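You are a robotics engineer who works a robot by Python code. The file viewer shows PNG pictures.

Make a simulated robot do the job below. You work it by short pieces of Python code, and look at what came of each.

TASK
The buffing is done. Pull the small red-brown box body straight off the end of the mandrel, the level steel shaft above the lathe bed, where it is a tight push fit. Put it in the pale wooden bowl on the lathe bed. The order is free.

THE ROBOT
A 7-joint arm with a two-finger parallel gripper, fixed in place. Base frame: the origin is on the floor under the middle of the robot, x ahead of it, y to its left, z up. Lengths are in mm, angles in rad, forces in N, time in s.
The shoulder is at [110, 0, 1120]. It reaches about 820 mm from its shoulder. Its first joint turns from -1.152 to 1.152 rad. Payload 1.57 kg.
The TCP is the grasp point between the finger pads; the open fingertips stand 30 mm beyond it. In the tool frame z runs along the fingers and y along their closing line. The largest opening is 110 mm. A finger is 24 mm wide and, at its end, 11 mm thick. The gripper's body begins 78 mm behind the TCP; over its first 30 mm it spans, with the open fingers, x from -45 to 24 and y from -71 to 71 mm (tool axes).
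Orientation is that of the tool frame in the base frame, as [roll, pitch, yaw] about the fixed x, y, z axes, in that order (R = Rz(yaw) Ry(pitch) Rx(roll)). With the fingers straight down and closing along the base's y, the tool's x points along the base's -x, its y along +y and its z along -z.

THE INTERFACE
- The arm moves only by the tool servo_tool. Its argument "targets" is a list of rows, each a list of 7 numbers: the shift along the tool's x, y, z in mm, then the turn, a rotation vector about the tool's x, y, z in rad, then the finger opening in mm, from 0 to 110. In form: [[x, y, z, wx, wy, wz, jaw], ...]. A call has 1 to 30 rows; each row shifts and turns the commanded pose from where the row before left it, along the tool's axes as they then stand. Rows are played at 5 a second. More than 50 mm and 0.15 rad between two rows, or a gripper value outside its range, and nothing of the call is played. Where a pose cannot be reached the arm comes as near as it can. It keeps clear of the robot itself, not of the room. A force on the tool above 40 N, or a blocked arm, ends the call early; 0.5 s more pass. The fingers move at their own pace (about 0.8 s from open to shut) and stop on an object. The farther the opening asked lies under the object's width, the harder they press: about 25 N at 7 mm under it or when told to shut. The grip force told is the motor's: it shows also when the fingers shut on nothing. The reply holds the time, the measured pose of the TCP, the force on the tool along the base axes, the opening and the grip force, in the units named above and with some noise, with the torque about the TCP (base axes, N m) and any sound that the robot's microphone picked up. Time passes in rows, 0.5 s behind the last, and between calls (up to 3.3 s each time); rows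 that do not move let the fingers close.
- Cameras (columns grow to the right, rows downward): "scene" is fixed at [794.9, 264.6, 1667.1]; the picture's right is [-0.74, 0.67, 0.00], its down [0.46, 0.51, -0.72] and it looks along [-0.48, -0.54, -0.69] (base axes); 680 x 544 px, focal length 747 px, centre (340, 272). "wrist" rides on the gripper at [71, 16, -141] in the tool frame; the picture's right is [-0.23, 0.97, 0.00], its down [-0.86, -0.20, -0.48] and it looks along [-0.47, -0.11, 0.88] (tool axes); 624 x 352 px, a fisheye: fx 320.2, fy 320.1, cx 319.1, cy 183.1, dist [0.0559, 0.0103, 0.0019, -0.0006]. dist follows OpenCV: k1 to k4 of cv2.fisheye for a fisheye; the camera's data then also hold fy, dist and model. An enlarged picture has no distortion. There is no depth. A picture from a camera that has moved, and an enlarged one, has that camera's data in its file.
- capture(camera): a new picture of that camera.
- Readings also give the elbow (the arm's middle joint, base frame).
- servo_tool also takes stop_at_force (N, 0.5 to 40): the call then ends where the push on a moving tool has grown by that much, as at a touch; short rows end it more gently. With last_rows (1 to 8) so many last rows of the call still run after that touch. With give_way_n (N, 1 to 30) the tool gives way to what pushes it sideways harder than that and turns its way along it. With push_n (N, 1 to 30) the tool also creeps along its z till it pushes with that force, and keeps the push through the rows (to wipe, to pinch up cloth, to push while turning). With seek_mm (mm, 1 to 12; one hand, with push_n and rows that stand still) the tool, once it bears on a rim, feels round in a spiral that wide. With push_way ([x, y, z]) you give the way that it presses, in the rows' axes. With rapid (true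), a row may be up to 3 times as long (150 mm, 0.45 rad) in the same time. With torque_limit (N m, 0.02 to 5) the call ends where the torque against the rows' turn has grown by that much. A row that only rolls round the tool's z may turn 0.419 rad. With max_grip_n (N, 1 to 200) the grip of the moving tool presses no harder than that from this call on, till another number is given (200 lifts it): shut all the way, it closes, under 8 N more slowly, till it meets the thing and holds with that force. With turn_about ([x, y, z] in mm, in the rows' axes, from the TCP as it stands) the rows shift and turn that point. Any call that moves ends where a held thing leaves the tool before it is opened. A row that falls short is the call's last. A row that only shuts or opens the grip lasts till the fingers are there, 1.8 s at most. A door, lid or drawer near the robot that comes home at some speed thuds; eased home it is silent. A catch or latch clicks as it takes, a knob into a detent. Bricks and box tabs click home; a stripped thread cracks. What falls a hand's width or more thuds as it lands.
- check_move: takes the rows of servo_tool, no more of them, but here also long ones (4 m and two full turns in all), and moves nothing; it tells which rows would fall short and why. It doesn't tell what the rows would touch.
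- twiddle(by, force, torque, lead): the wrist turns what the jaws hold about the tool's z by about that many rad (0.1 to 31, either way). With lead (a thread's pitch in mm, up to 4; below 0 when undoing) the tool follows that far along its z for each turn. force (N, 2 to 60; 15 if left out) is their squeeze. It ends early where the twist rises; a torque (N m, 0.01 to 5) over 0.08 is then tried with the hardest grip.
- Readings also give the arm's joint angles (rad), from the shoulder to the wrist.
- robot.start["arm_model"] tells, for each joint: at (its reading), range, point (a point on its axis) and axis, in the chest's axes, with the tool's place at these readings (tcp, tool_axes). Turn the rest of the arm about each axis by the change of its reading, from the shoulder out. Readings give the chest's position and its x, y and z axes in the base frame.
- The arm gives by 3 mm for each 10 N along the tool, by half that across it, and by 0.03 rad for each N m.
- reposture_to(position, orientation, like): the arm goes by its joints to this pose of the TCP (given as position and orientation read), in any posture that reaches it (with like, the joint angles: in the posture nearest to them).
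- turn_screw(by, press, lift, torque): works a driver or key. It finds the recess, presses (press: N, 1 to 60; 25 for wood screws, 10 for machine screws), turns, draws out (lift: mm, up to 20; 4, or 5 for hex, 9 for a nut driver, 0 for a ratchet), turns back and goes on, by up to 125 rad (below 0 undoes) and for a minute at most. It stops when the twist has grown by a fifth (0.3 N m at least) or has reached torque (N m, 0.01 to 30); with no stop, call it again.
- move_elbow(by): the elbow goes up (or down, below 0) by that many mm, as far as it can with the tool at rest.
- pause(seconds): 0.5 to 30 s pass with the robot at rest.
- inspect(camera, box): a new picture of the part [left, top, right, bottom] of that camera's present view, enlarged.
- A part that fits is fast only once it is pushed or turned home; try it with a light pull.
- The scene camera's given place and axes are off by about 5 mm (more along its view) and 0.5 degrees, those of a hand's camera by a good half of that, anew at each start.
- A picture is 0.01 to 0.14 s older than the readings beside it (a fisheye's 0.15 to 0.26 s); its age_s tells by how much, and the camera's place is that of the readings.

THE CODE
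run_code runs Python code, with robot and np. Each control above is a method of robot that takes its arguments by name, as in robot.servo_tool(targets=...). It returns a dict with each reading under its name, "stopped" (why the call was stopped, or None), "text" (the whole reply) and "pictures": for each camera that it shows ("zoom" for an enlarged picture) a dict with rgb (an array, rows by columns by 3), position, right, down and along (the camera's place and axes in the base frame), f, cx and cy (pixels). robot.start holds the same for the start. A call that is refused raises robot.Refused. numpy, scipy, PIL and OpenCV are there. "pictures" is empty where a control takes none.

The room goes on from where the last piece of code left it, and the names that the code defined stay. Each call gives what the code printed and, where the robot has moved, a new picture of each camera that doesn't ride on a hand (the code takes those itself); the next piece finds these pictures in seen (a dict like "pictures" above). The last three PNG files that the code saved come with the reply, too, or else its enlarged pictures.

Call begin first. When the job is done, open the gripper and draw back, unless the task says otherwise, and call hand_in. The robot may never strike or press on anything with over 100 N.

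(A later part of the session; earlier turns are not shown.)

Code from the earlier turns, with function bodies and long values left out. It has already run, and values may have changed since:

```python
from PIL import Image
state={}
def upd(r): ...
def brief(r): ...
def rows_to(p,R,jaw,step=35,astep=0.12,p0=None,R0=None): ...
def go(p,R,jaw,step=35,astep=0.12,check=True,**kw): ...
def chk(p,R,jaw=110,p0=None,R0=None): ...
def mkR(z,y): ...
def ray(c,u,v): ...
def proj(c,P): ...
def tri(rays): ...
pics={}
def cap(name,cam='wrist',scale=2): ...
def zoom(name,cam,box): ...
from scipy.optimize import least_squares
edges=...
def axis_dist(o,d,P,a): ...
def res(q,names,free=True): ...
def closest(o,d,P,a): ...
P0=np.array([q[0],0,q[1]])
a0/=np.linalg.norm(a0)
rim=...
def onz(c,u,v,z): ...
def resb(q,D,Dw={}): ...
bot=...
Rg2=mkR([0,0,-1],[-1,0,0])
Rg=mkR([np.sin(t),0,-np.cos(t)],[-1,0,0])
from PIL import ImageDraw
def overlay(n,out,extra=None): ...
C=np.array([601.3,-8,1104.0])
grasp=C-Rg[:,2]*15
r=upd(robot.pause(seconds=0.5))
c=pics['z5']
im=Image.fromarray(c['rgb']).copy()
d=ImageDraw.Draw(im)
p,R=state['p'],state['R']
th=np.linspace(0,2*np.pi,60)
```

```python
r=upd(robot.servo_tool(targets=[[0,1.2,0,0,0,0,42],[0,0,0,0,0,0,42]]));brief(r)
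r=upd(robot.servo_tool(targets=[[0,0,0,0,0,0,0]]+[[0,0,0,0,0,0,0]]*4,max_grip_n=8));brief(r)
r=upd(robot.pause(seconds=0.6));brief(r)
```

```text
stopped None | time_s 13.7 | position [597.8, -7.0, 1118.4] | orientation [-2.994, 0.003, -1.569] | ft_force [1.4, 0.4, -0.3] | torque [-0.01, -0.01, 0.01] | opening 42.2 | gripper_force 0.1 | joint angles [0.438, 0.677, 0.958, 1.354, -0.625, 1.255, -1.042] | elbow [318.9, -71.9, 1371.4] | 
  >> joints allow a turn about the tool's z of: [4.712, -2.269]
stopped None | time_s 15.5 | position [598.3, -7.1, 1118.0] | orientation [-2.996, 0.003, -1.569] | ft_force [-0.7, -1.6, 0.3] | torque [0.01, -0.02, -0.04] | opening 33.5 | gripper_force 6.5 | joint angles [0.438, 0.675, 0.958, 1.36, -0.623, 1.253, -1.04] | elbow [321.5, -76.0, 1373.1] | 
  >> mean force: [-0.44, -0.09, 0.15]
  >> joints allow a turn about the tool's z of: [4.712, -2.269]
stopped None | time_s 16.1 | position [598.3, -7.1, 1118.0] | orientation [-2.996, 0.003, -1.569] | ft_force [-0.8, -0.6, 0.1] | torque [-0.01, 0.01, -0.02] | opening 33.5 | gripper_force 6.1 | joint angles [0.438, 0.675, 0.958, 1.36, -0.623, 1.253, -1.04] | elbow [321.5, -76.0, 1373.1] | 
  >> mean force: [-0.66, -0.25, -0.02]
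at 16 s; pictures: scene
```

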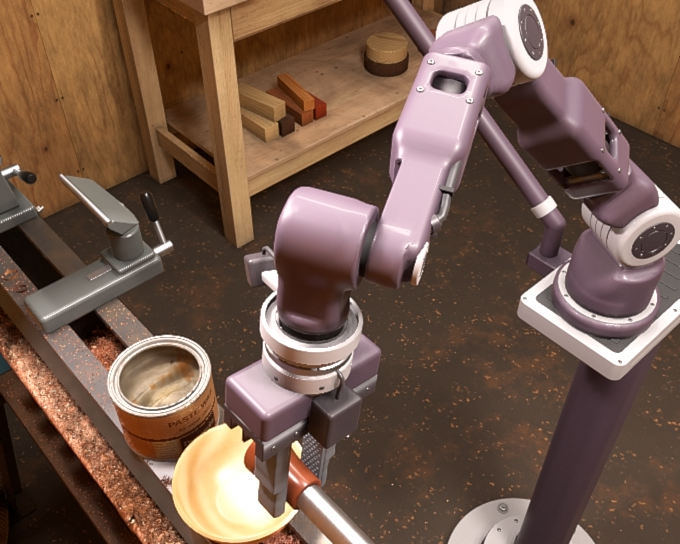

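```python
r=upd(robot.servo_tool(targets=[[0,0,0,0,0,0,0]]*4,max_grip_n=200));brief(r)
cap('w6')
def short(r): print(r['stopped'],r['position'],r['orientation'],r['ft_force'],r['torque'],r['opening'],r['gripper_force'],[l for l in r['text'].split('\n') if 'mean' in l or 'sound' in l or 'heard' in l])
for i in range(4):
    r=upd(robot.servo_tool(targets=[[0.5,0,0,0,0,0,0]]*2+[[0,0,0,0,0,0,0]]*2));short(r)
    if r['stopped'] or np.linalg.norm(r['ft_force'])>28: break
cap('w7')
```

```text
stopped None | time_s 17.0 | position [598.3, -7.1, 1118.0] | orientation [-2.996, 0.003, -1.569] | ft_force [0.1, -0.2, -0.1] | torque [-0.03, 0.0, -0.03] | opening 33.0 | gripper_force 23.7 | joint angles [0.438, 0.675, 0.958, 1.36, -0.623, 1.253, -1.04] | elbow [321.5, -76.0, 1373.1] | 
  >> mean force: [-0.26, -0.13, -0.17]
  >> joints allow a turn about the tool's z of: [4.712, -2.269]
None [598.3, -7.1, 1118.0] [-2.996, 0.005, -1.569] [0.1, 4.5, -0.6] [0.06, 0.02, -0.02] 33.0 23.7 ['mean force: [-0.07, 3.02, -0.42]']
None [598.3, -7.2, 1118.0] [-2.996, 0.005, -1.57] [-2.7, 4.3, 0.2] [0.05, 0.03, -0.04] 33.0 24.3 ['mean force: [-2.34, 4.59, 0.23]']
None [598.3, -7.2, 1118.1] [-2.998, 0.007, -1.568] [-2.9, 7.5, -0.2] [0.08, 0.0, -0.05] 33.0 23.1 ['mean force: [-2.9, 7.32, 0.45]']
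None [598.3, -7.2, 1118.1] [-2.996, 0.01, -1.567] [-3.5, 9.9, -0.6] [0.14, 0.04, -0.06] 33.0 23.7 ['mean force: [-2.59, 10.86, -0.27]']
at 21 s; pictures: scene, w6.png, w7.png
```

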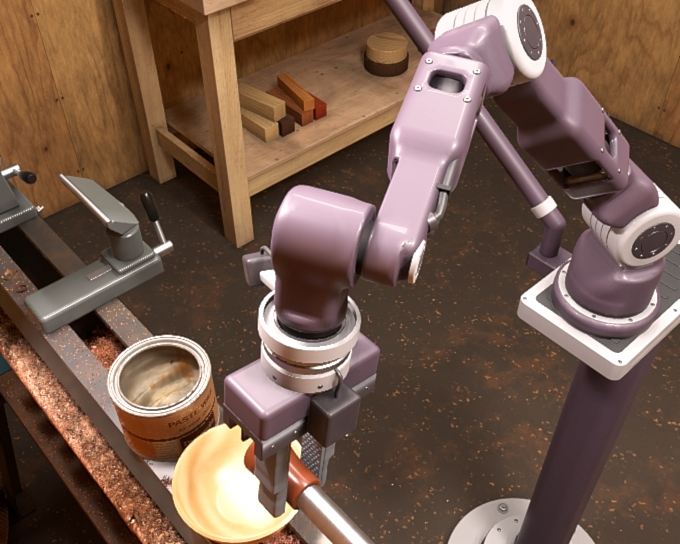

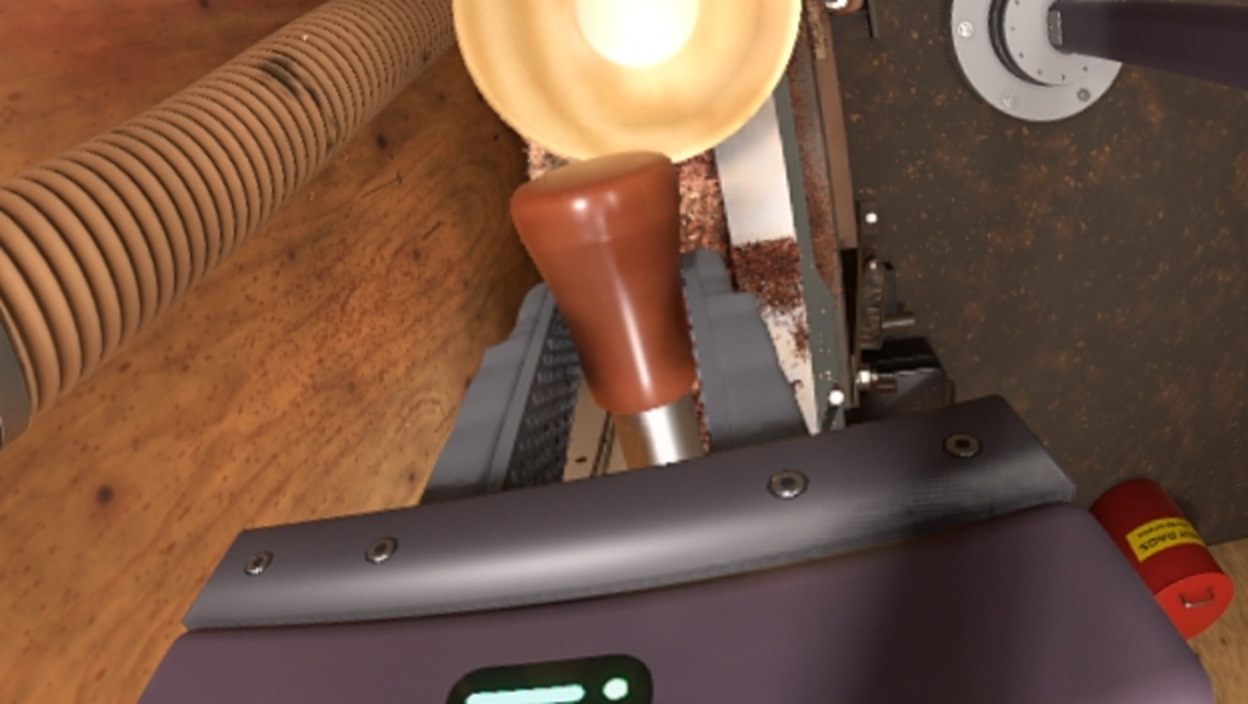

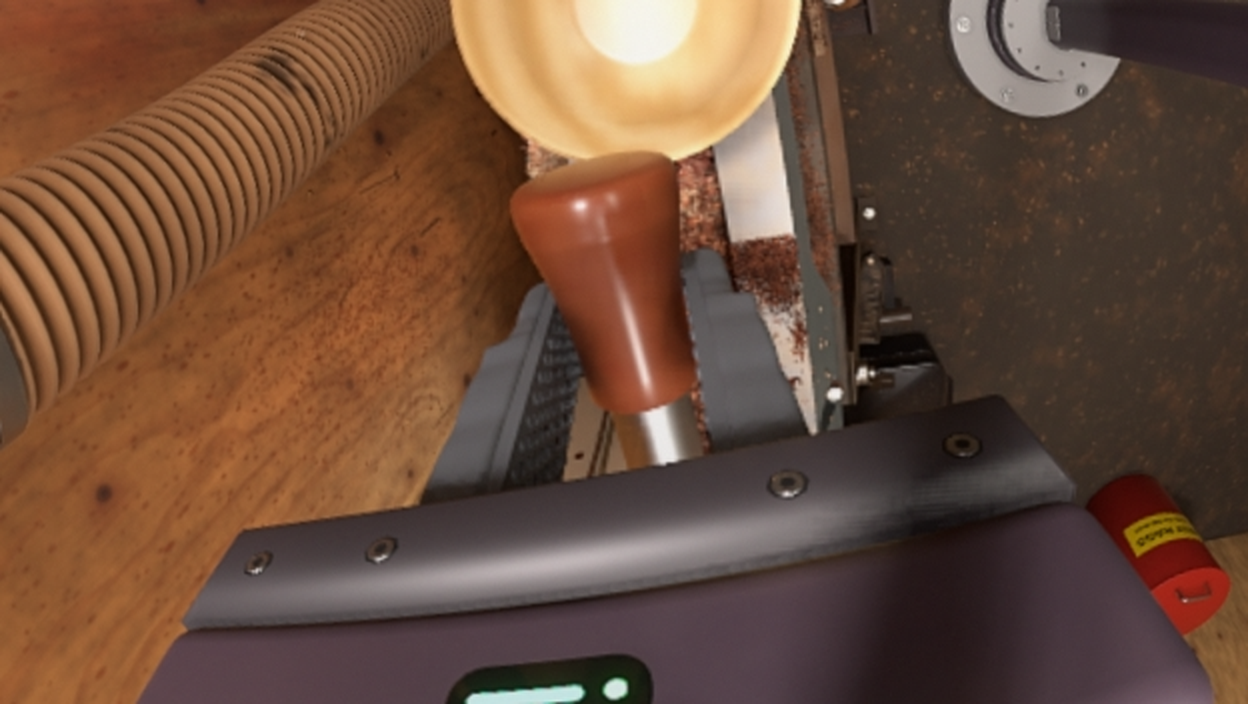

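```python
for i in range(8):
    r=upd(robot.servo_tool(targets=[[0.5,0,0,0,0,0,0]]*2+[[0,0,0,0,0,0,0]]*2));short(r)
    if r['stopped'] or np.linalg.norm(r['ft_force'])>32: break
cap('w8')
zoom('zs8','scene',[230,415,380,544])
```

```text
None [598.3, -7.3, 1118.1] [-2.996, 0.01, -1.567] [-3.8, 11.6, -0.4] [0.1, 0.03, -0.04] 33.0 23.7 ['mean force: [-2.78, 9.83, 0.03]']
None [598.3, -7.3, 1118.1] [-2.996, 0.012, -1.567] [-2.7, 12.8, 0.2] [0.18, 0.06, -0.08] 33.0 23.8 ['mean force: [-3.52, 13.36, -0.41]']
None [598.3, -7.4, 1118.2] [-2.997, 0.017, -1.566] [-4.2, 15.8, 0.1] [0.25, 0.02, -0.07] 33.0 23.7 ['mean force: [-3.92, 16.0, -0.3]']
None [598.2, -7.4, 1118.2] [-2.995, 0.018, -1.564] [-1.1, 17.8, 0.4] [0.24, 0.03, -0.05] 33.0 24.0 ['mean force: [-1.53, 17.59, 0.24]']
None [598.2, -7.6, 1118.2] [-2.995, 0.019, -1.562] [-2.1, 19.8, 0.6] [0.3, 0.01, 0.01] 33.0 23.5 ['mean force: [-1.87, 19.97, -0.03]']
None [597.9, -6.8, 1119.3] [-2.997, 0.019, -1.564] [-3.4, 21.0, 0.4] [0.33, 0.05, -0.03] 33.0 24.2 ['mean force: [-4.32, 20.63, 0.74]']
None [598.4, -8.7, 1118.1] [-2.995, 0.021, -1.562] [-2.2, 20.9, 0.1] [0.28, 0.1, 0.01] 33.4 24.8 ['mean force: [-2.23, 21.16, -0.31]']
None [597.7, -9.9, 1118.3] [-2.995, 0.021, -1.562] [-2.3, 20.9, 0.4] [0.32, 0.04, -0.01] 33.6 25.1 ['mean force: [-2.26, 20.91, 0.06]']
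at 28 s; pictures: scene, w8.png, zs8.png
```

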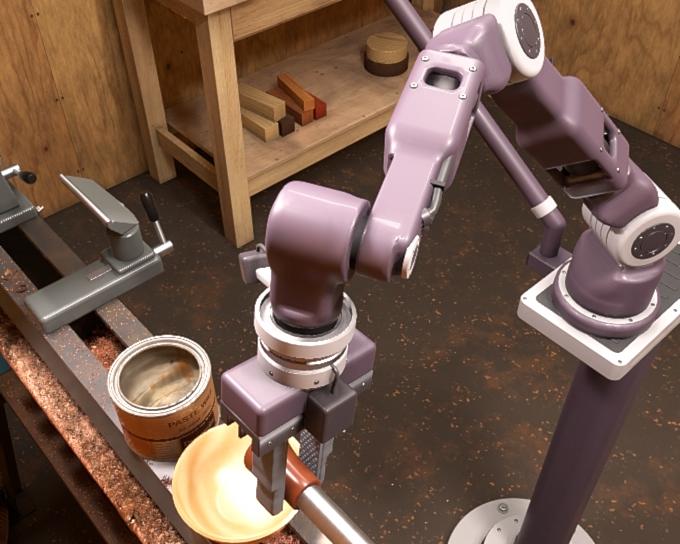

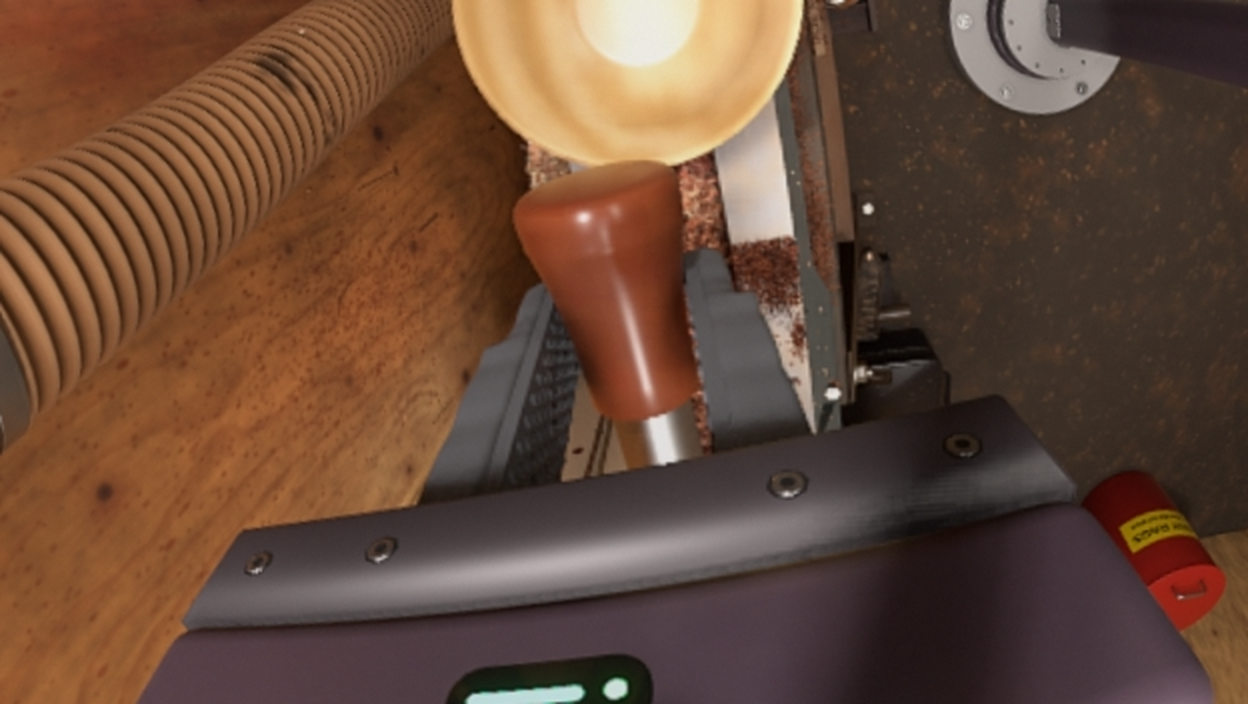

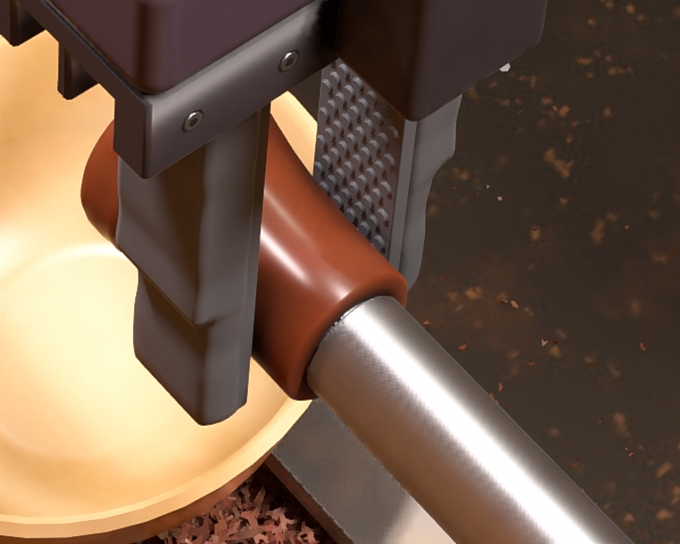

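```python
for i in range(8):
    r=upd(robot.servo_tool(targets=[[0.5,0,0,0,0,0,0]]*2+[[0,0,0,0,0,0,0]]*2));short(r)
    if r['stopped'] or np.linalg.norm(r['ft_force'])>34 or r['opening']>37.5: break
cap('w9')
zoom('zs9','scene',[230,415,380,544])
```

```text
None [596.9, -10.9, 1118.9] [-2.995, 0.021, -1.562] [-2.4, 20.4, 1.0] [0.26, 0.04, 0.0] 33.9 24.9 ['mean force: [-1.94, 21.42, 0.07]']
None [597.8, -12.5, 1119.0] [-2.995, 0.021, -1.562] [-2.7, 21.1, 0.3] [0.28, 0.03, -0.02] 34.4 24.5 ['mean force: [-1.73, 21.1, 0.26]']
None [597.7, -11.7, 1119.2] [-2.995, 0.019, -1.562] [-2.2, 21.1, -0.6] [0.28, 0.04, -0.01] 34.9 25.1 ['mean force: [-1.88, 21.62, -0.18]']
None [598.3, -14.0, 1117.9] [-2.995, 0.019, -1.562] [-2.9, 21.6, 0.9] [0.3, 0.04, -0.03] 34.7 25.0 ['mean force: [-2.48, 20.72, -0.45]']
None [597.6, -15.0, 1118.1] [-2.997, 0.019, -1.562] [-3.9, 20.8, -0.6] [0.29, 0.04, 0.0] 35.4 24.7 ['mean force: [-4.56, 20.8, 0.19]']
None [597.4, -16.1, 1118.2] [-2.997, 0.019, -1.562] [-3.5, 20.7, -0.2] [0.33, 0.04, -0.04] 35.5 24.8 ['mean force: [-4.06, 20.64, -0.01]']
None [597.6, -17.2, 1118.9] [-2.997, 0.019, -1.564] [-5.0, 21.6, 0.3] [0.31, 0.05, -0.04] 35.9 25.5 ['mean force: [-3.87, 20.63, -0.15]']
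None [597.4, -17.9, 1118.9] [-2.997, 0.019, -1.564] [-3.1, 20.5, 0.4] [0.29, 0.06, -0.06] 36.4 25.0 ['mean force: [-4.32, 21.09, -0.03]']
at 35 s; pictures: scene, w9.png, zs9.png
```

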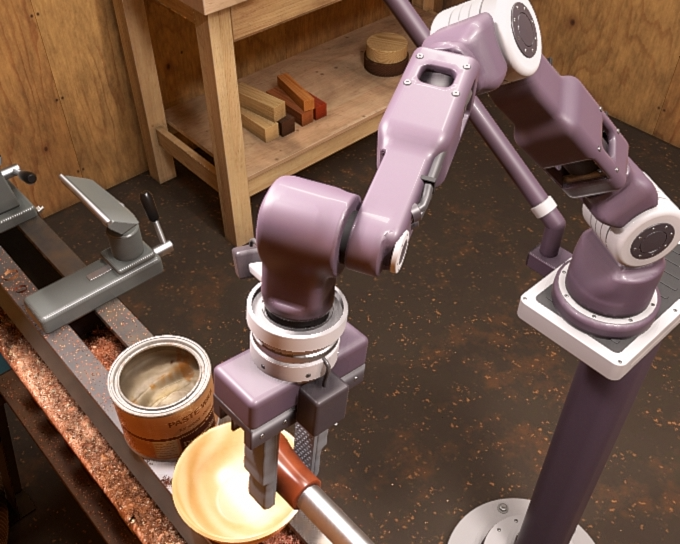

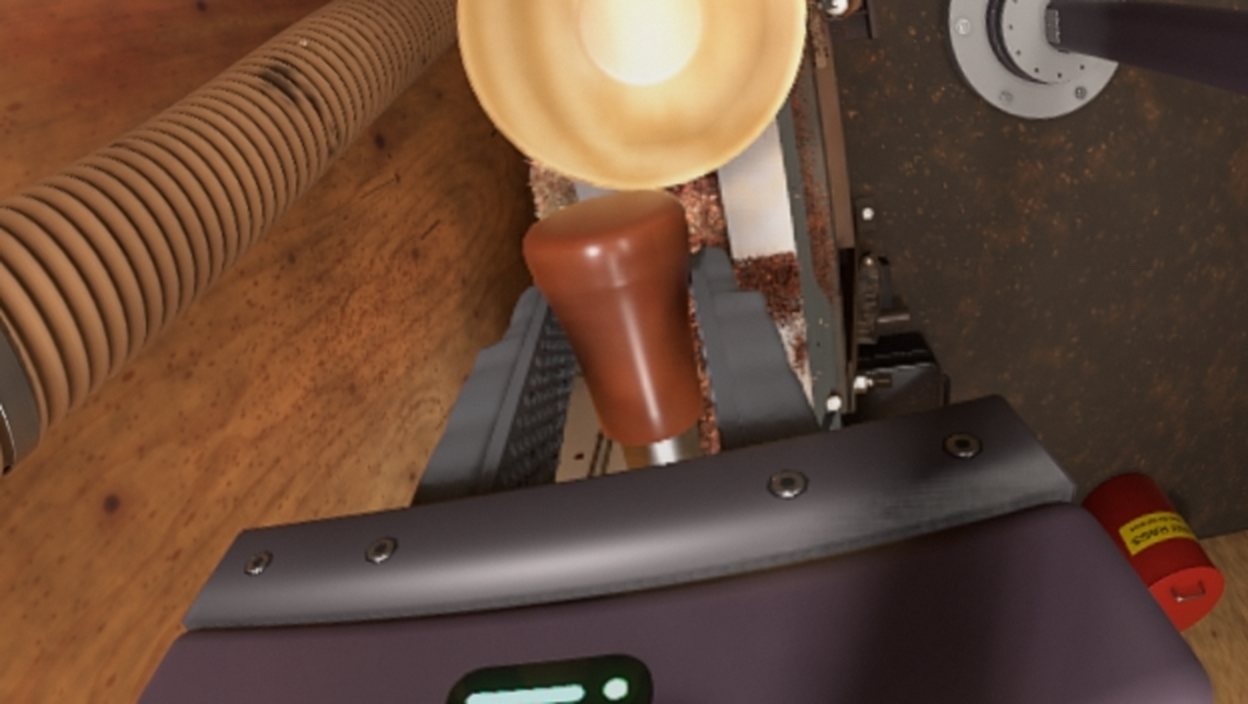

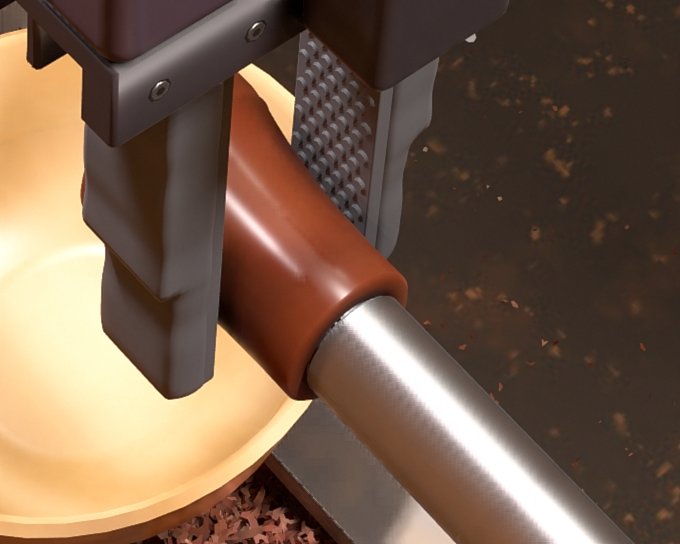

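```python
for i in range(9):
    r=upd(robot.servo_tool(targets=[[0.5,0,0,0,0,0,0]]*2+[[0,0,0,0,0,0,0]]*2));short(r)
    if r['stopped'] or np.linalg.norm(r['ft_force'])>34 or r['opening']>40.0 or r['ft_force'][1]<14: break
cap('w10')
zoom('zs10','scene',[230,415,380,544])
```

```text
None [597.5, -19.2, 1118.7] [-2.997, 0.019, -1.564] [-3.5, 20.5, -0.3] [0.29, 0.07, -0.09] 36.9 24.4 ['mean force: [-4.08, 20.46, -0.16]']
None [597.5, -19.6, 1118.4] [-2.997, 0.019, -1.564] [-4.1, 19.6, -0.2] [0.3, 0.06, -0.07] 37.2 25.5 ['mean force: [-4.16, 20.43, 0.15]']
None [597.6, -20.1, 1118.5] [-2.999, 0.02, -1.563] [-3.7, 19.8, -0.2] [0.33, 0.06, -0.06] 37.4 25.0 ['mean force: [-4.05, 20.48, -0.16]']
None [597.3, -21.5, 1118.4] [-2.997, 0.019, -1.562] [-4.6, 20.2, 0.2] [0.29, 0.06, -0.04] 37.4 25.0 ['mean force: [-3.78, 20.48, -0.01]']
None [597.7, -22.8, 1117.8] [-2.997, 0.019, -1.562] [-4.1, 20.6, -0.1] [0.3, 0.07, -0.05] 37.8 25.2 ['mean force: [-4.43, 21.1, 0.35]']
None [597.7, -22.9, 1117.8] [-2.997, 0.021, -1.562] [-3.7, 21.5, -1.0] [0.28, 0.06, -0.03] 37.8 25.3 ['mean force: [-4.23, 21.81, 0.55]']
None [597.7, -23.1, 1117.8] [-2.997, 0.022, -1.562] [-4.6, 24.2, -0.2] [0.34, 0.02, -0.04] 37.8 25.3 ['mean force: [-4.74, 24.97, -0.01]']
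None [597.6, -35.1, 1118.2] [-2.995, 0.001, -1.566] [-1.0, -0.1, -0.3] [0.0, 0.05, 0.07] 37.8 25.1 ['mean force: [-1.83, 0.59, 0.22]', 'heard: pop']
at 42 s; pictures: scene, w10.png, zs10.png
```

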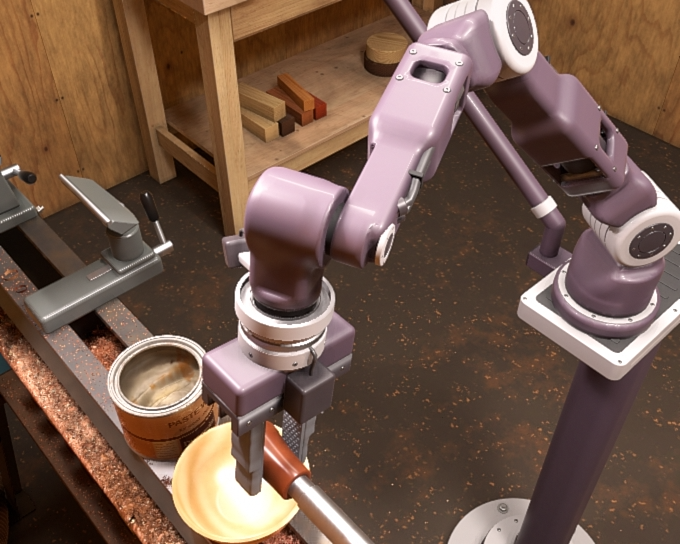

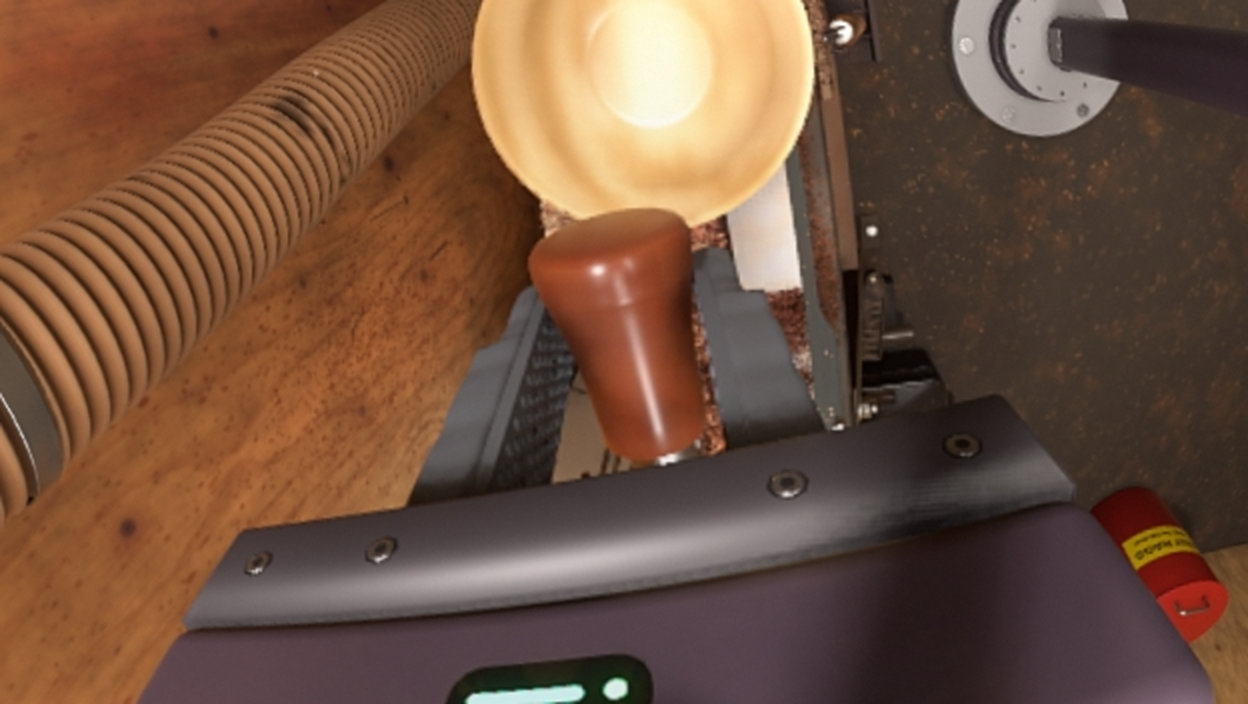

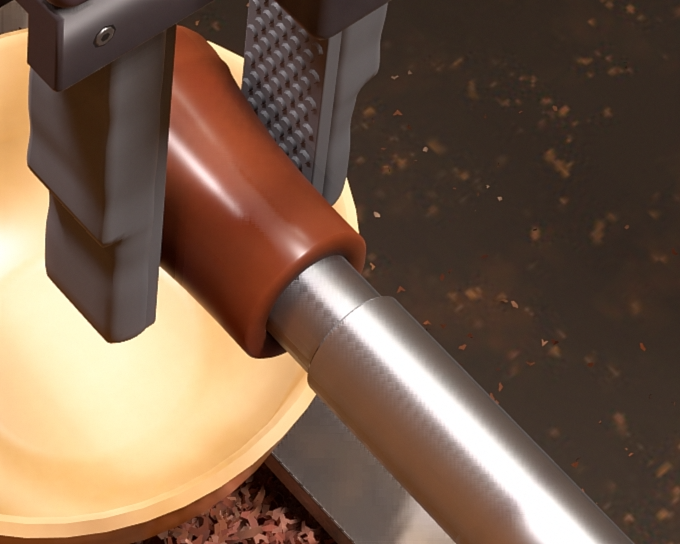

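```python
for i in range(5):
    r=upd(robot.servo_tool(targets=[[1.5,0,0,0,0,0,0]]*4+[[0,0,0,0,0,0,0]]*2,stop_at_force=10));short(r)
    if r['stopped'] or np.linalg.norm(r['ft_force'])>8: break
cap('w11')
zoom('zs11','scene',[200,390,380,544])
```

```text
None [598.8, -41.5, 1118.4] [-2.995, 0.001, -1.566] [-2.1, 0.9, -0.1] [0.02, 0.04, 0.09] 37.8 24.7 ['mean force: [-2.43, 0.61, -0.05]']
None [598.6, -47.9, 1119.3] [-2.997, 0.001, -1.566] [-2.1, 1.2, 0.4] [0.0, 0.05, 0.03] 37.8 24.6 ['mean force: [-2.87, 1.37, 0.18]']
None [597.1, -53.4, 1117.6] [-2.997, 0.001, -1.566] [-2.5, 0.9, -1.4] [0.0, 0.04, 0.06] 37.8 25.1 ['mean force: [-2.9, 1.03, 0.49]']
None [599.2, -58.4, 1118.5] [-2.996, 0.001, -1.57] [-0.2, -0.4, 0.3] [-0.02, 0.0, 0.03] 38.1 24.5 ['mean force: [-0.32, -0.32, -0.36]']
None [598.9, -64.3, 1117.7] [-2.996, 0.001, -1.57] [0.6, -0.8, -0.4] [0.01, -0.02, 0.01] 38.1 25.1 ['mean force: [-0.19, 0.06, 0.04]']
at 49 s; pictures: scene, w11.png, zs11.png
```

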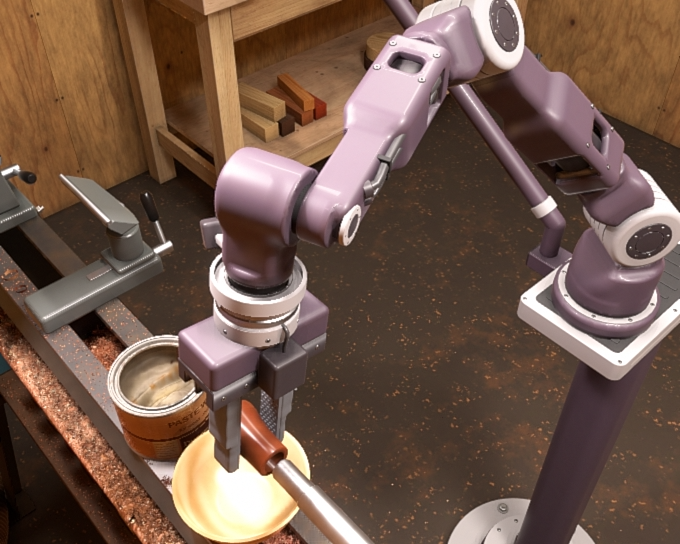

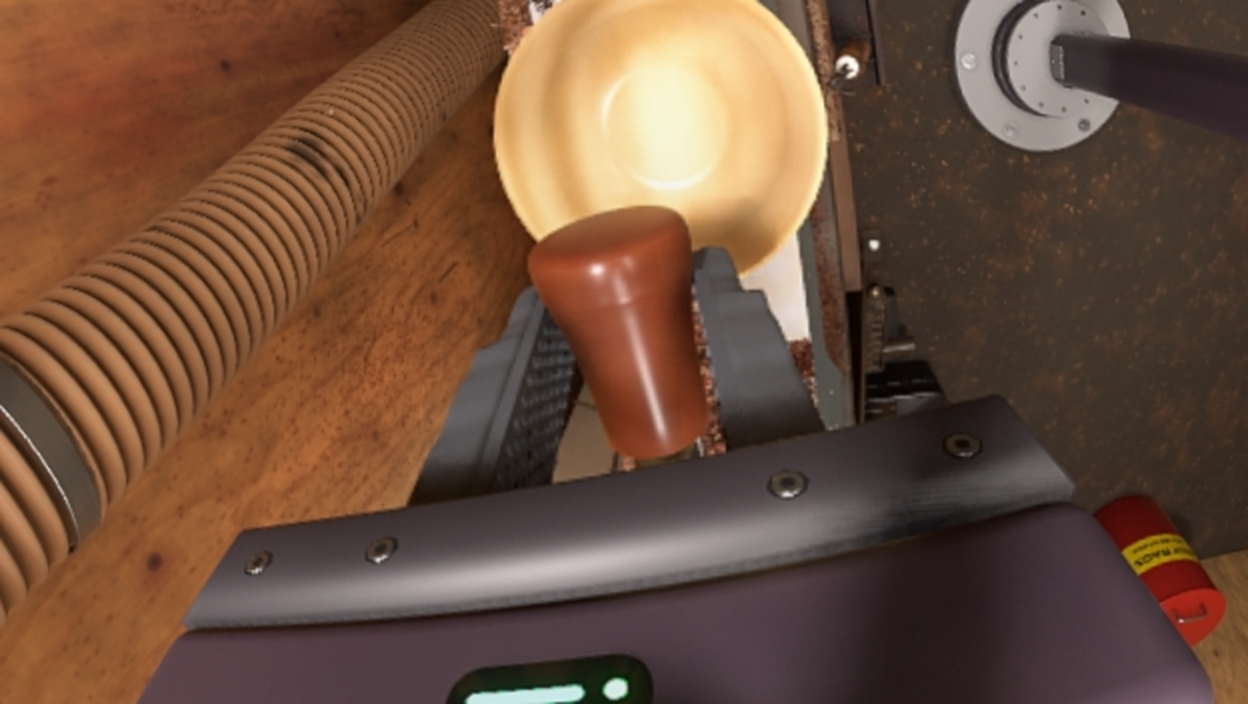

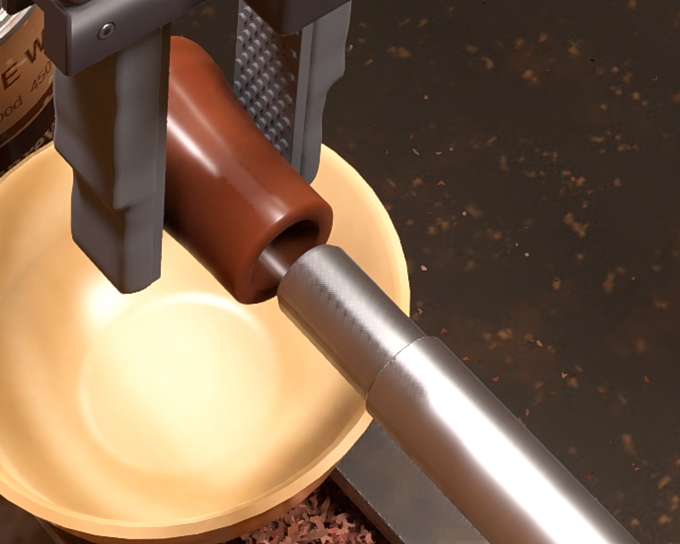

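```python
go([599,-85,1118],state['R'],0,step=6,stop_at_force=6)
go([600,-99,1100],Rg2,0,step=6,astep=0.04,stop_at_force=6)
upd(robot.pause(seconds=0.5))
cap('w12')
zoom('z12','wrist',[230,0,440,210])
zoom('zs12','scene',[130,350,380,544])
```

```text
stopped None | time_s 50.5 | position [598.5, -86.9, 1117.4] | orientation [-2.996, 0.001, -1.57] | ft_force [-0.2, 0.1, 0.3] | torque [0.0, 0.01, 0.04] | opening 38.1 | gripper_force 24.7 | joint angles [0.602, 0.71, 0.979, 1.307, -0.63, 1.279, -1.216] | elbow [311.5, -109.1, 1365.0] | 
  >> joints allow a turn about the tool's z of: [4.887, -2.094]
stopped None | time_s 51.7 | position [599.0, -98.1, 1101.9] | orientation [-3.136, -0.006, -1.568] | ft_force [-0.7, -0.2, 0.1] | torque [-0.04, -0.03, 0.0] | opening 38.1 | gripper_force 24.6 | joint angles [0.517, 0.831, 0.951, 1.101, -0.653, 1.491, -1.274] | elbow [346.2, -109.1, 1336.6] | 
  >> joints allow a turn about the tool's z of: [4.712, -1.92]
at 52 s; pictures: scene, w12.png, z12.png, zs12.png
```

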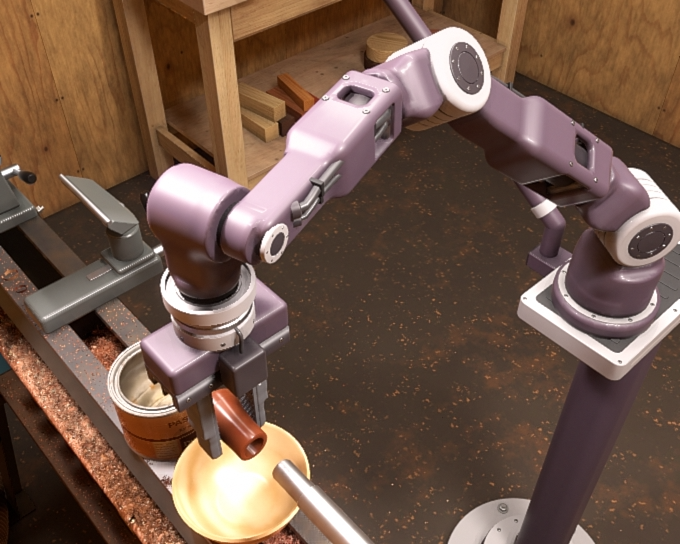

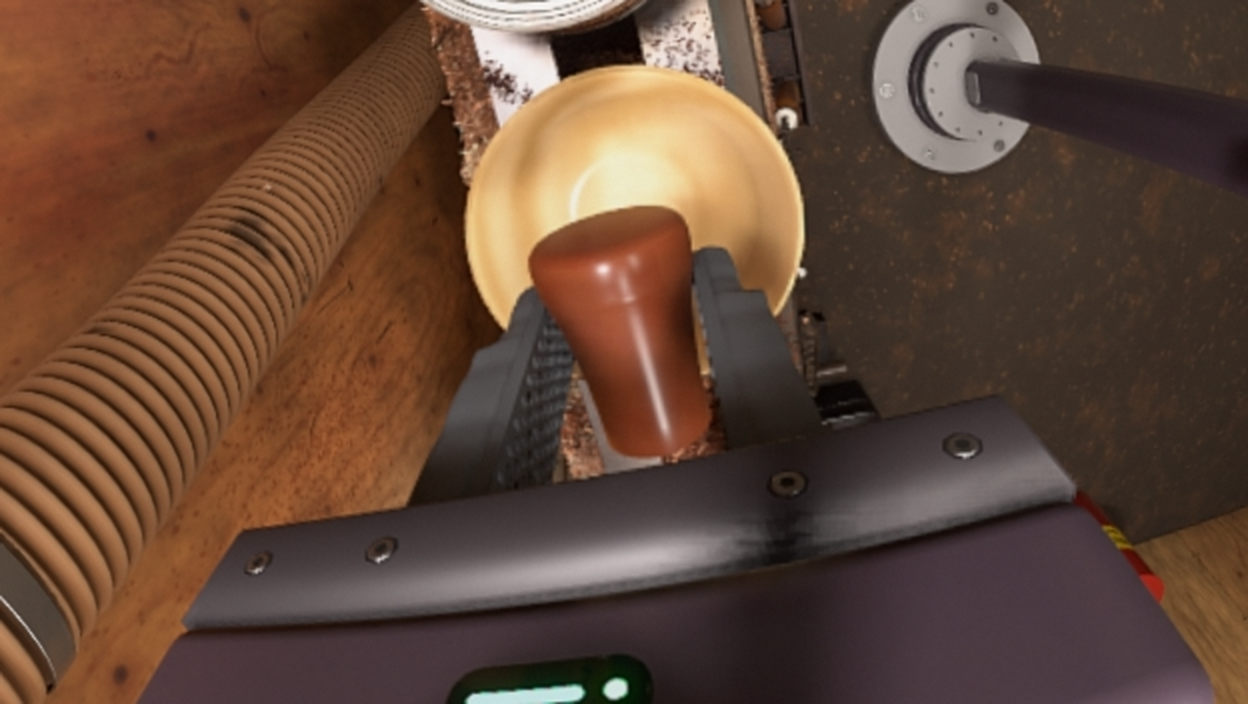

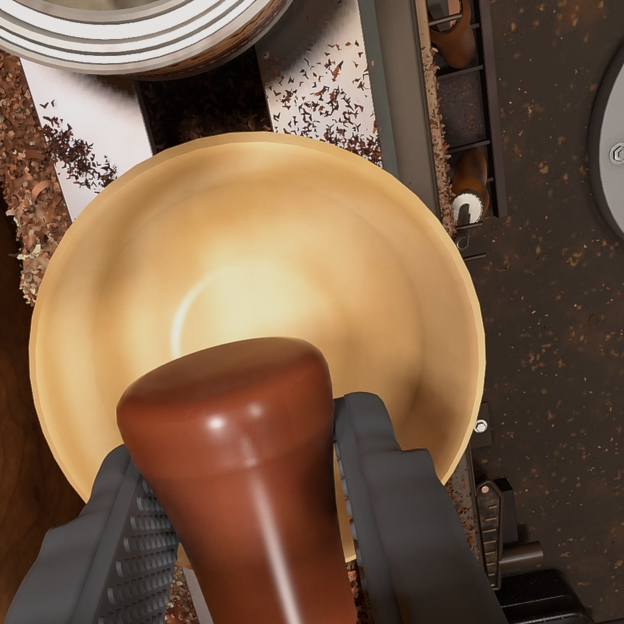

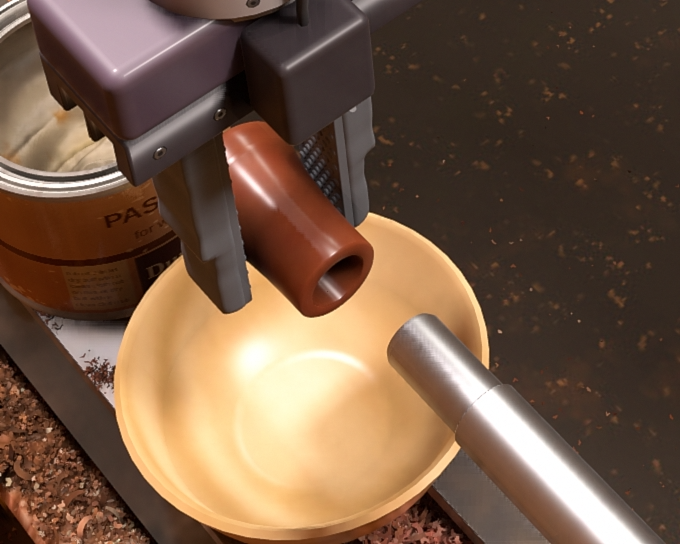

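```python
rim2={'z12':[(30,350),(75,218),(152,155),(250,132),(382,167),(455,240),(486,360),(470,435),(445,483),(85,500),(45,435)],'z3':rim['z3'],'z2':rim['z2']}
f=least_squares(resb,[600,-96,999,65],args=(rim2,));print(f.x,np.round(f.fun,1))
for zz in (995,1000,1005):
    g=least_squares(lambda q:resb([q[0],q[1],zz,q[2]],{'z12':rim2['z12']}),[600,-96,65]);print(zz,g.x,np.abs(g.fun).max())
bot2={'zs12':[(320,351),(237,420),(305,488),(260,372),(368,372),(255,466)],'z12':[(172,345),(185,300),(220,272)],'z3':bot['z3']}
f=least_squares(resb,[600,-96,960,25],args=(bot2,));print(f.x,np.round(f.fun,1))
print(closest(*ray(pics['zs12'],415,340),np.array([601,0,1104]),np.array([0,1,0.])))
chk([600,-99,990],Rg2,0)
```

```text
[601.4091906  -95.72825288 999.35852675  67.26878461] [ 0.5  0.6  0.2 -0.4 -0.1  0.3  0.2  0.   0.4  0.8  0.8  0.9 -0.1 -1.
 -0.8 -0.7 -0.4 -0.9  0.6 -0.6 -0.7  0.7  1.4 -0.2 -0.2 -1.4]
995 [602.06694218 -94.13358232  68.8860044 ] 0.4205476022982708
1000 [601.6744635  -95.61879235  67.49717367] 0.41206881421558705
1005 [601.28198483 -97.10400238  66.10834293] 0.40359003185660924
[599.97492397 -97.67034628 963.30159933  28.75607522] [ 0.3  1.4 -0.3  2.1 -1.8  0.1  1.5  0.2 -1.9 -0.5  0.5 -3.1  1.9 -0.6]
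(np.float64(-26.107415518126118), np.float64(1.3827090625605414))
every row is in reach
at 52 s; pictures: scene
```

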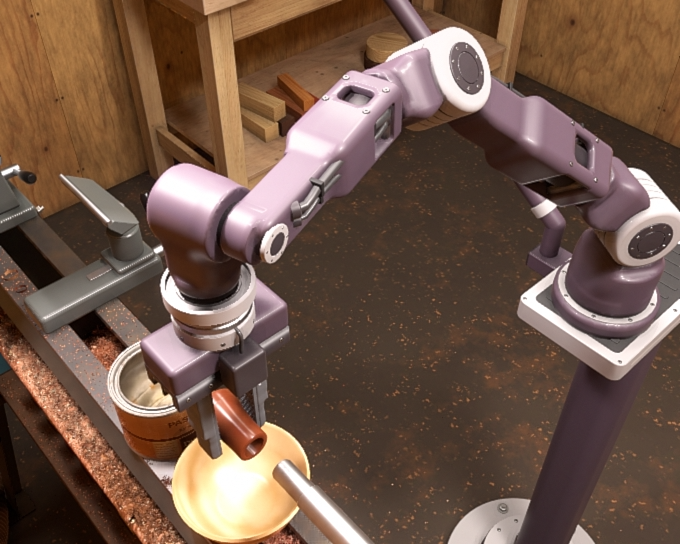

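```python
go([599.5,-97,1020],Rg2,0,step=5,stop_at_force=3)
r=upd(robot.pause(seconds=0.5));short(r)
cap('w13')
zoom('zs13','scene',[130,350,380,544])
```

```text
stopped None | time_s 56.0 | position [599.7, -95.8, 1019.5] | orientation [3.14, 0.001, -1.569] | ft_force [0.5, 0.2, -0.3] | torque [-0.01, -0.03, -0.04] | opening 38.1 | gripper_force 24.8 | joint angles [0.552, 0.911, 0.913, 1.316, -0.717, 1.253, -1.189] | elbow [359.5, -125.9, 1315.6] | 
  >> joints allow a turn about the tool's z of: [4.887, -2.094]
None [599.6, -96.0, 1019.8] [3.14, 0.001, -1.569] [-1.0, -0.3, 1.1] [0.02, 0.03, -0.02] 38.1 24.9 ['mean force: [-0.14, 0.48, -0.37]']
at 57 s; pictures: scene, w13.png, zs13.png
```

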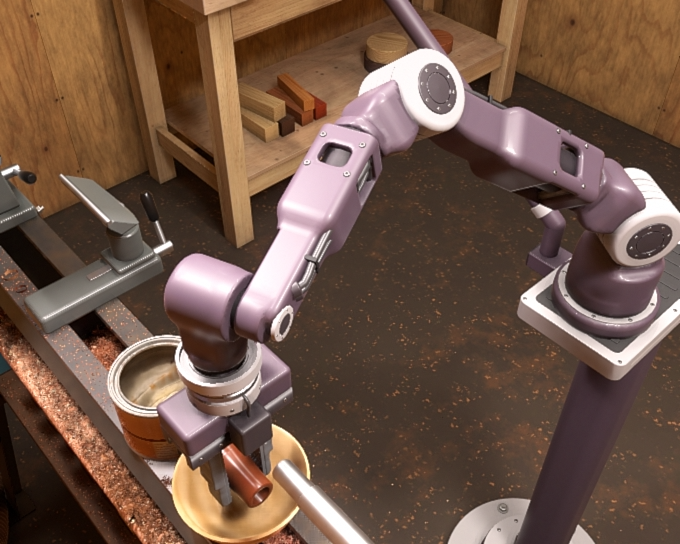

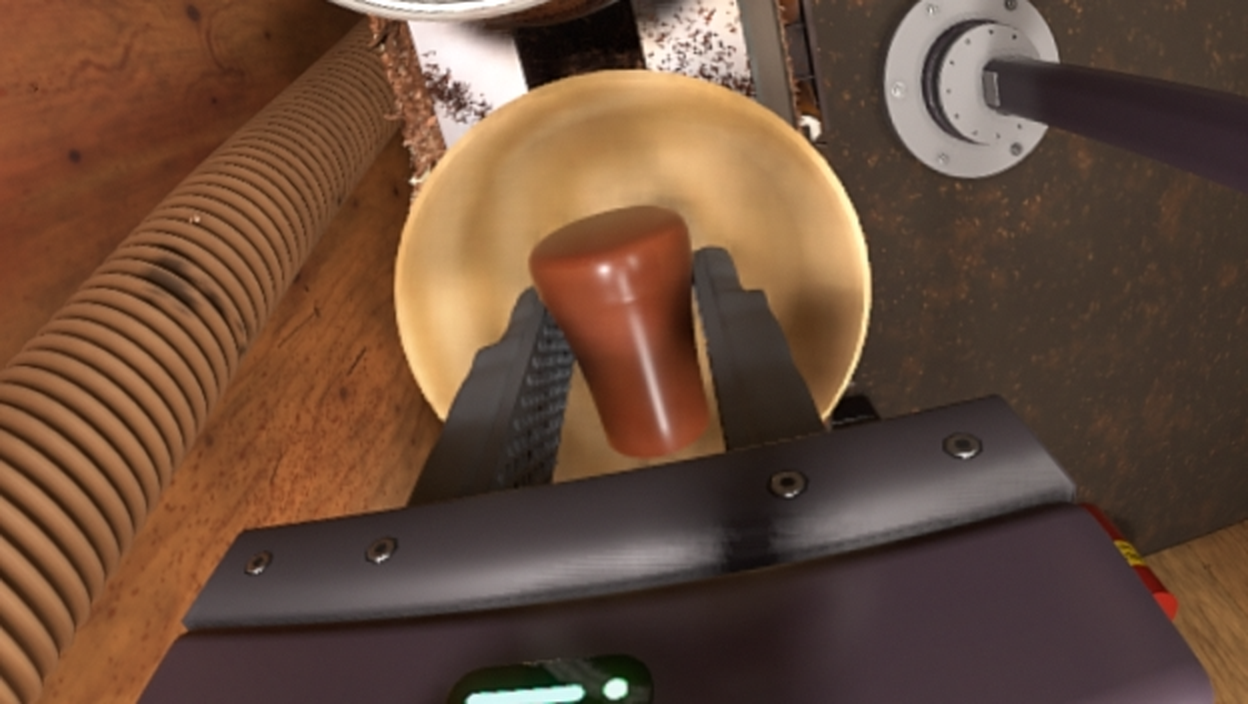

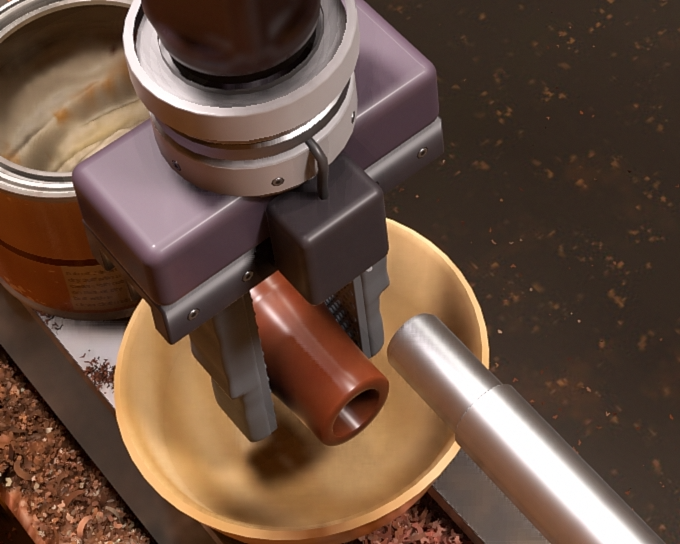

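```python
r=upd(robot.servo_tool(targets=[[0,0,1.2,0,0,0,0]]*28,stop_at_force=2.5));brief(r)
r=upd(robot.pause(seconds=0.5));short(r)
cap('w14')
zoom('zs14','scene',[130,350,380,544])
```

```text
stopped stopped in row 26: the force on the tool changed by as much as was asked; the commanded pose now lies on the row's line, as far along as the tool got | time_s 62.2 | position [600.6, -96.5, 992.1] | orientation [3.139, 0.001, -1.571] | ft_force [-1.0, -0.2, 0.5] | torque [0.0, 0.01, 0.01] | opening 38.1 | gripper_force 25.0 | joint angles [0.548, 0.941, 0.88, 1.365, -0.738, 1.178, -1.164] | elbow [359.1, -128.2, 1304.3] | 
  >> joints allow a turn about the tool's z of: [5.061, -2.094]
  >> stopped in row 26: the force on the tool changed by as much as was asked; the commanded pose now lies on the row's line, as far along as the tool got
None [600.7, -96.5, 992.1] [3.14, 0.001, -1.569] [-0.2, -0.2, -0.1] [-0.01, 0.0, -0.01] 38.1 24.5 ['mean force: [-0.03, 0.12, -0.03]']
at 63 s; pictures: scene, w14.png, zs14.png
```

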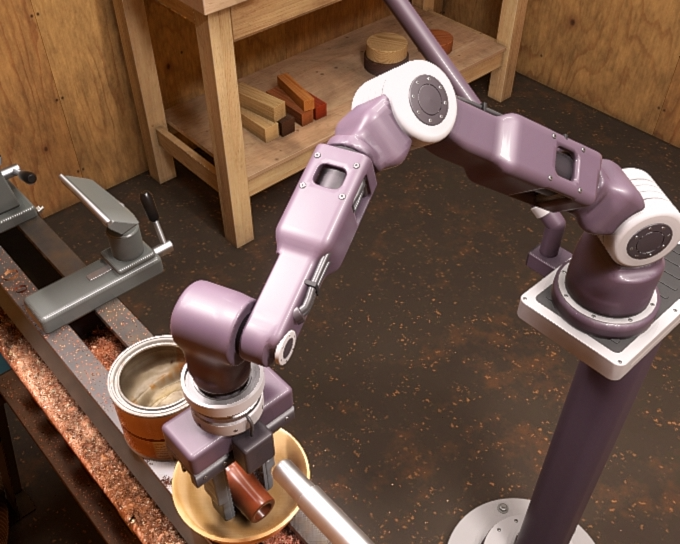

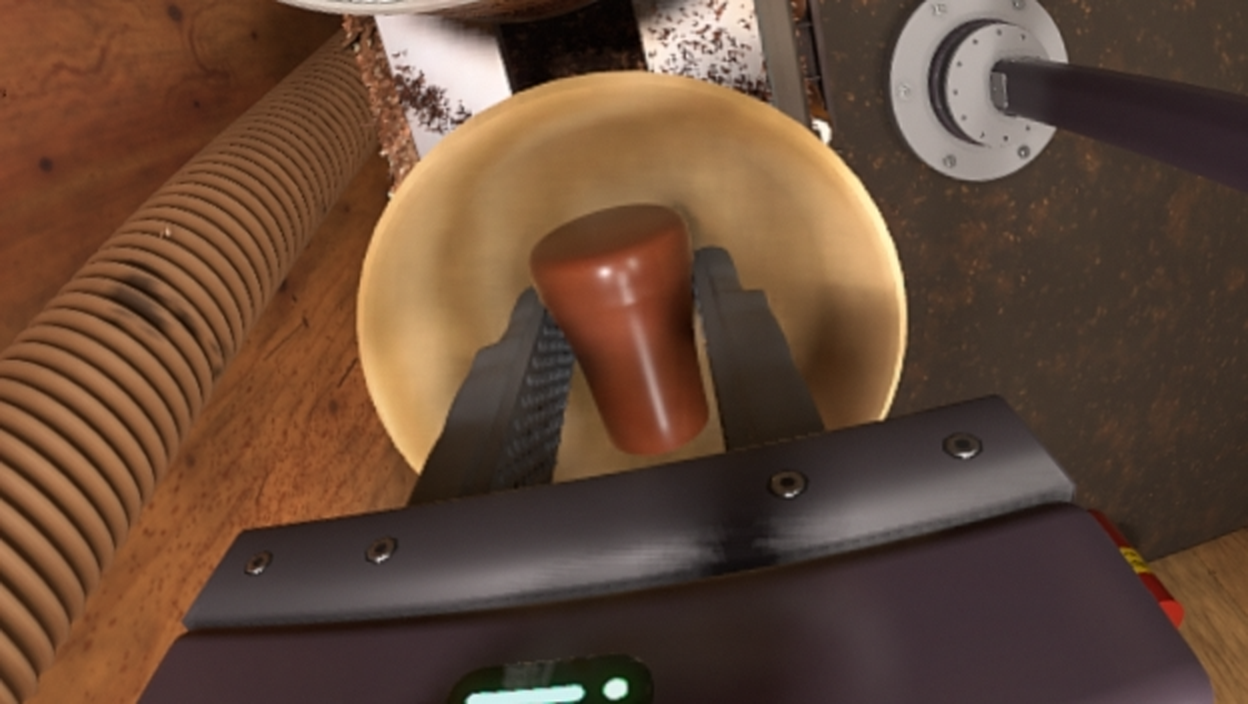

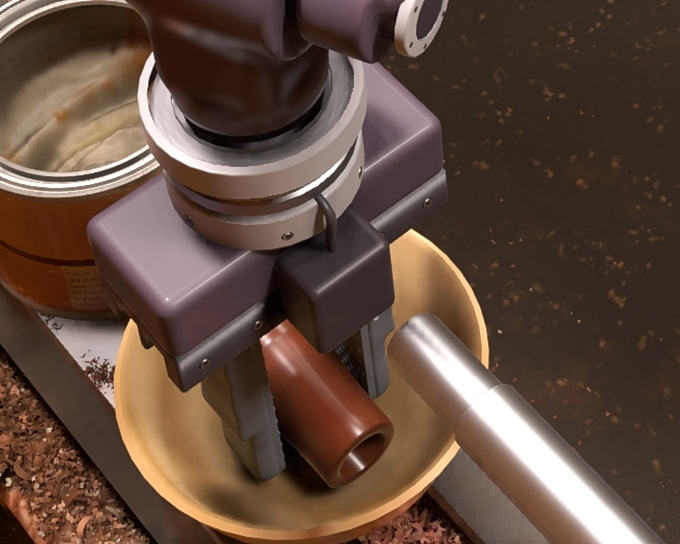

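```python
r=upd(robot.servo_tool(targets=[[0,0,0,0,0,0,42],[0,0,0,0,0,0,46],[0,0,0,0,0,0,48],[0,0,0,0,0,0,48],[0,0,0,0,0,0,48]]));brief(r)
r=upd(robot.pause(seconds=1));short(r)
cap('w15')
if np.linalg.norm(r['ft_force'])<4:
    r=upd(robot.servo_tool(targets=[[0,0,-2,0,0,0,48]]*4+[[0,0,-4,0,0,0,54]]*3+[[0,0,-5,0,0,0,60]]*8,stop_at_force=4));brief(r)
cap('w16')
zoom('zs16','scene',[130,350,380,544])
```

```text
stopped None | time_s 64.5 | position [600.1, -96.6, 992.9] | orientation [3.14, -0.001, -1.569] | ft_force [0.2, -0.4, 1.7] | torque [0.04, 0.04, 0.02] | opening 47.1 | gripper_force 0.2 | joint angles [0.548, 0.939, 0.881, 1.365, -0.738, 1.178, -1.164] | elbow [358.3, -127.2, 1307.6] | 
  >> mean force: [-0.13, 0.19, 0.73]
  >> joints allow a turn about the tool's z of: [5.061, -2.094]
None [600.1, -96.6, 992.9] [3.14, -0.001, -1.569] [-0.6, 0.5, 1.9] [0.01, -0.03, 0.04] 47.1 0.1 ['mean force: [-0.11, 0.02, 1.78]']
stopped None | time_s 69.0 | position [600.7, -96.4, 1051.8] | orientation [3.14, 0.002, -1.571] | ft_force [0.3, 0.3, -0.3] | torque [0.04, -0.01, 0.01] | opening 60.4 | gripper_force 0.0 | joint angles [0.539, 0.873, 0.923, 1.236, -0.675, 1.342, -1.227] | elbow [350.5, -120.4, 1325.6] | 
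  >> joints allow a turn about the tool's z of: [4.887, -2.094]
at 69 s; pictures: scene, w15.png, w16.png, zs16.png
```

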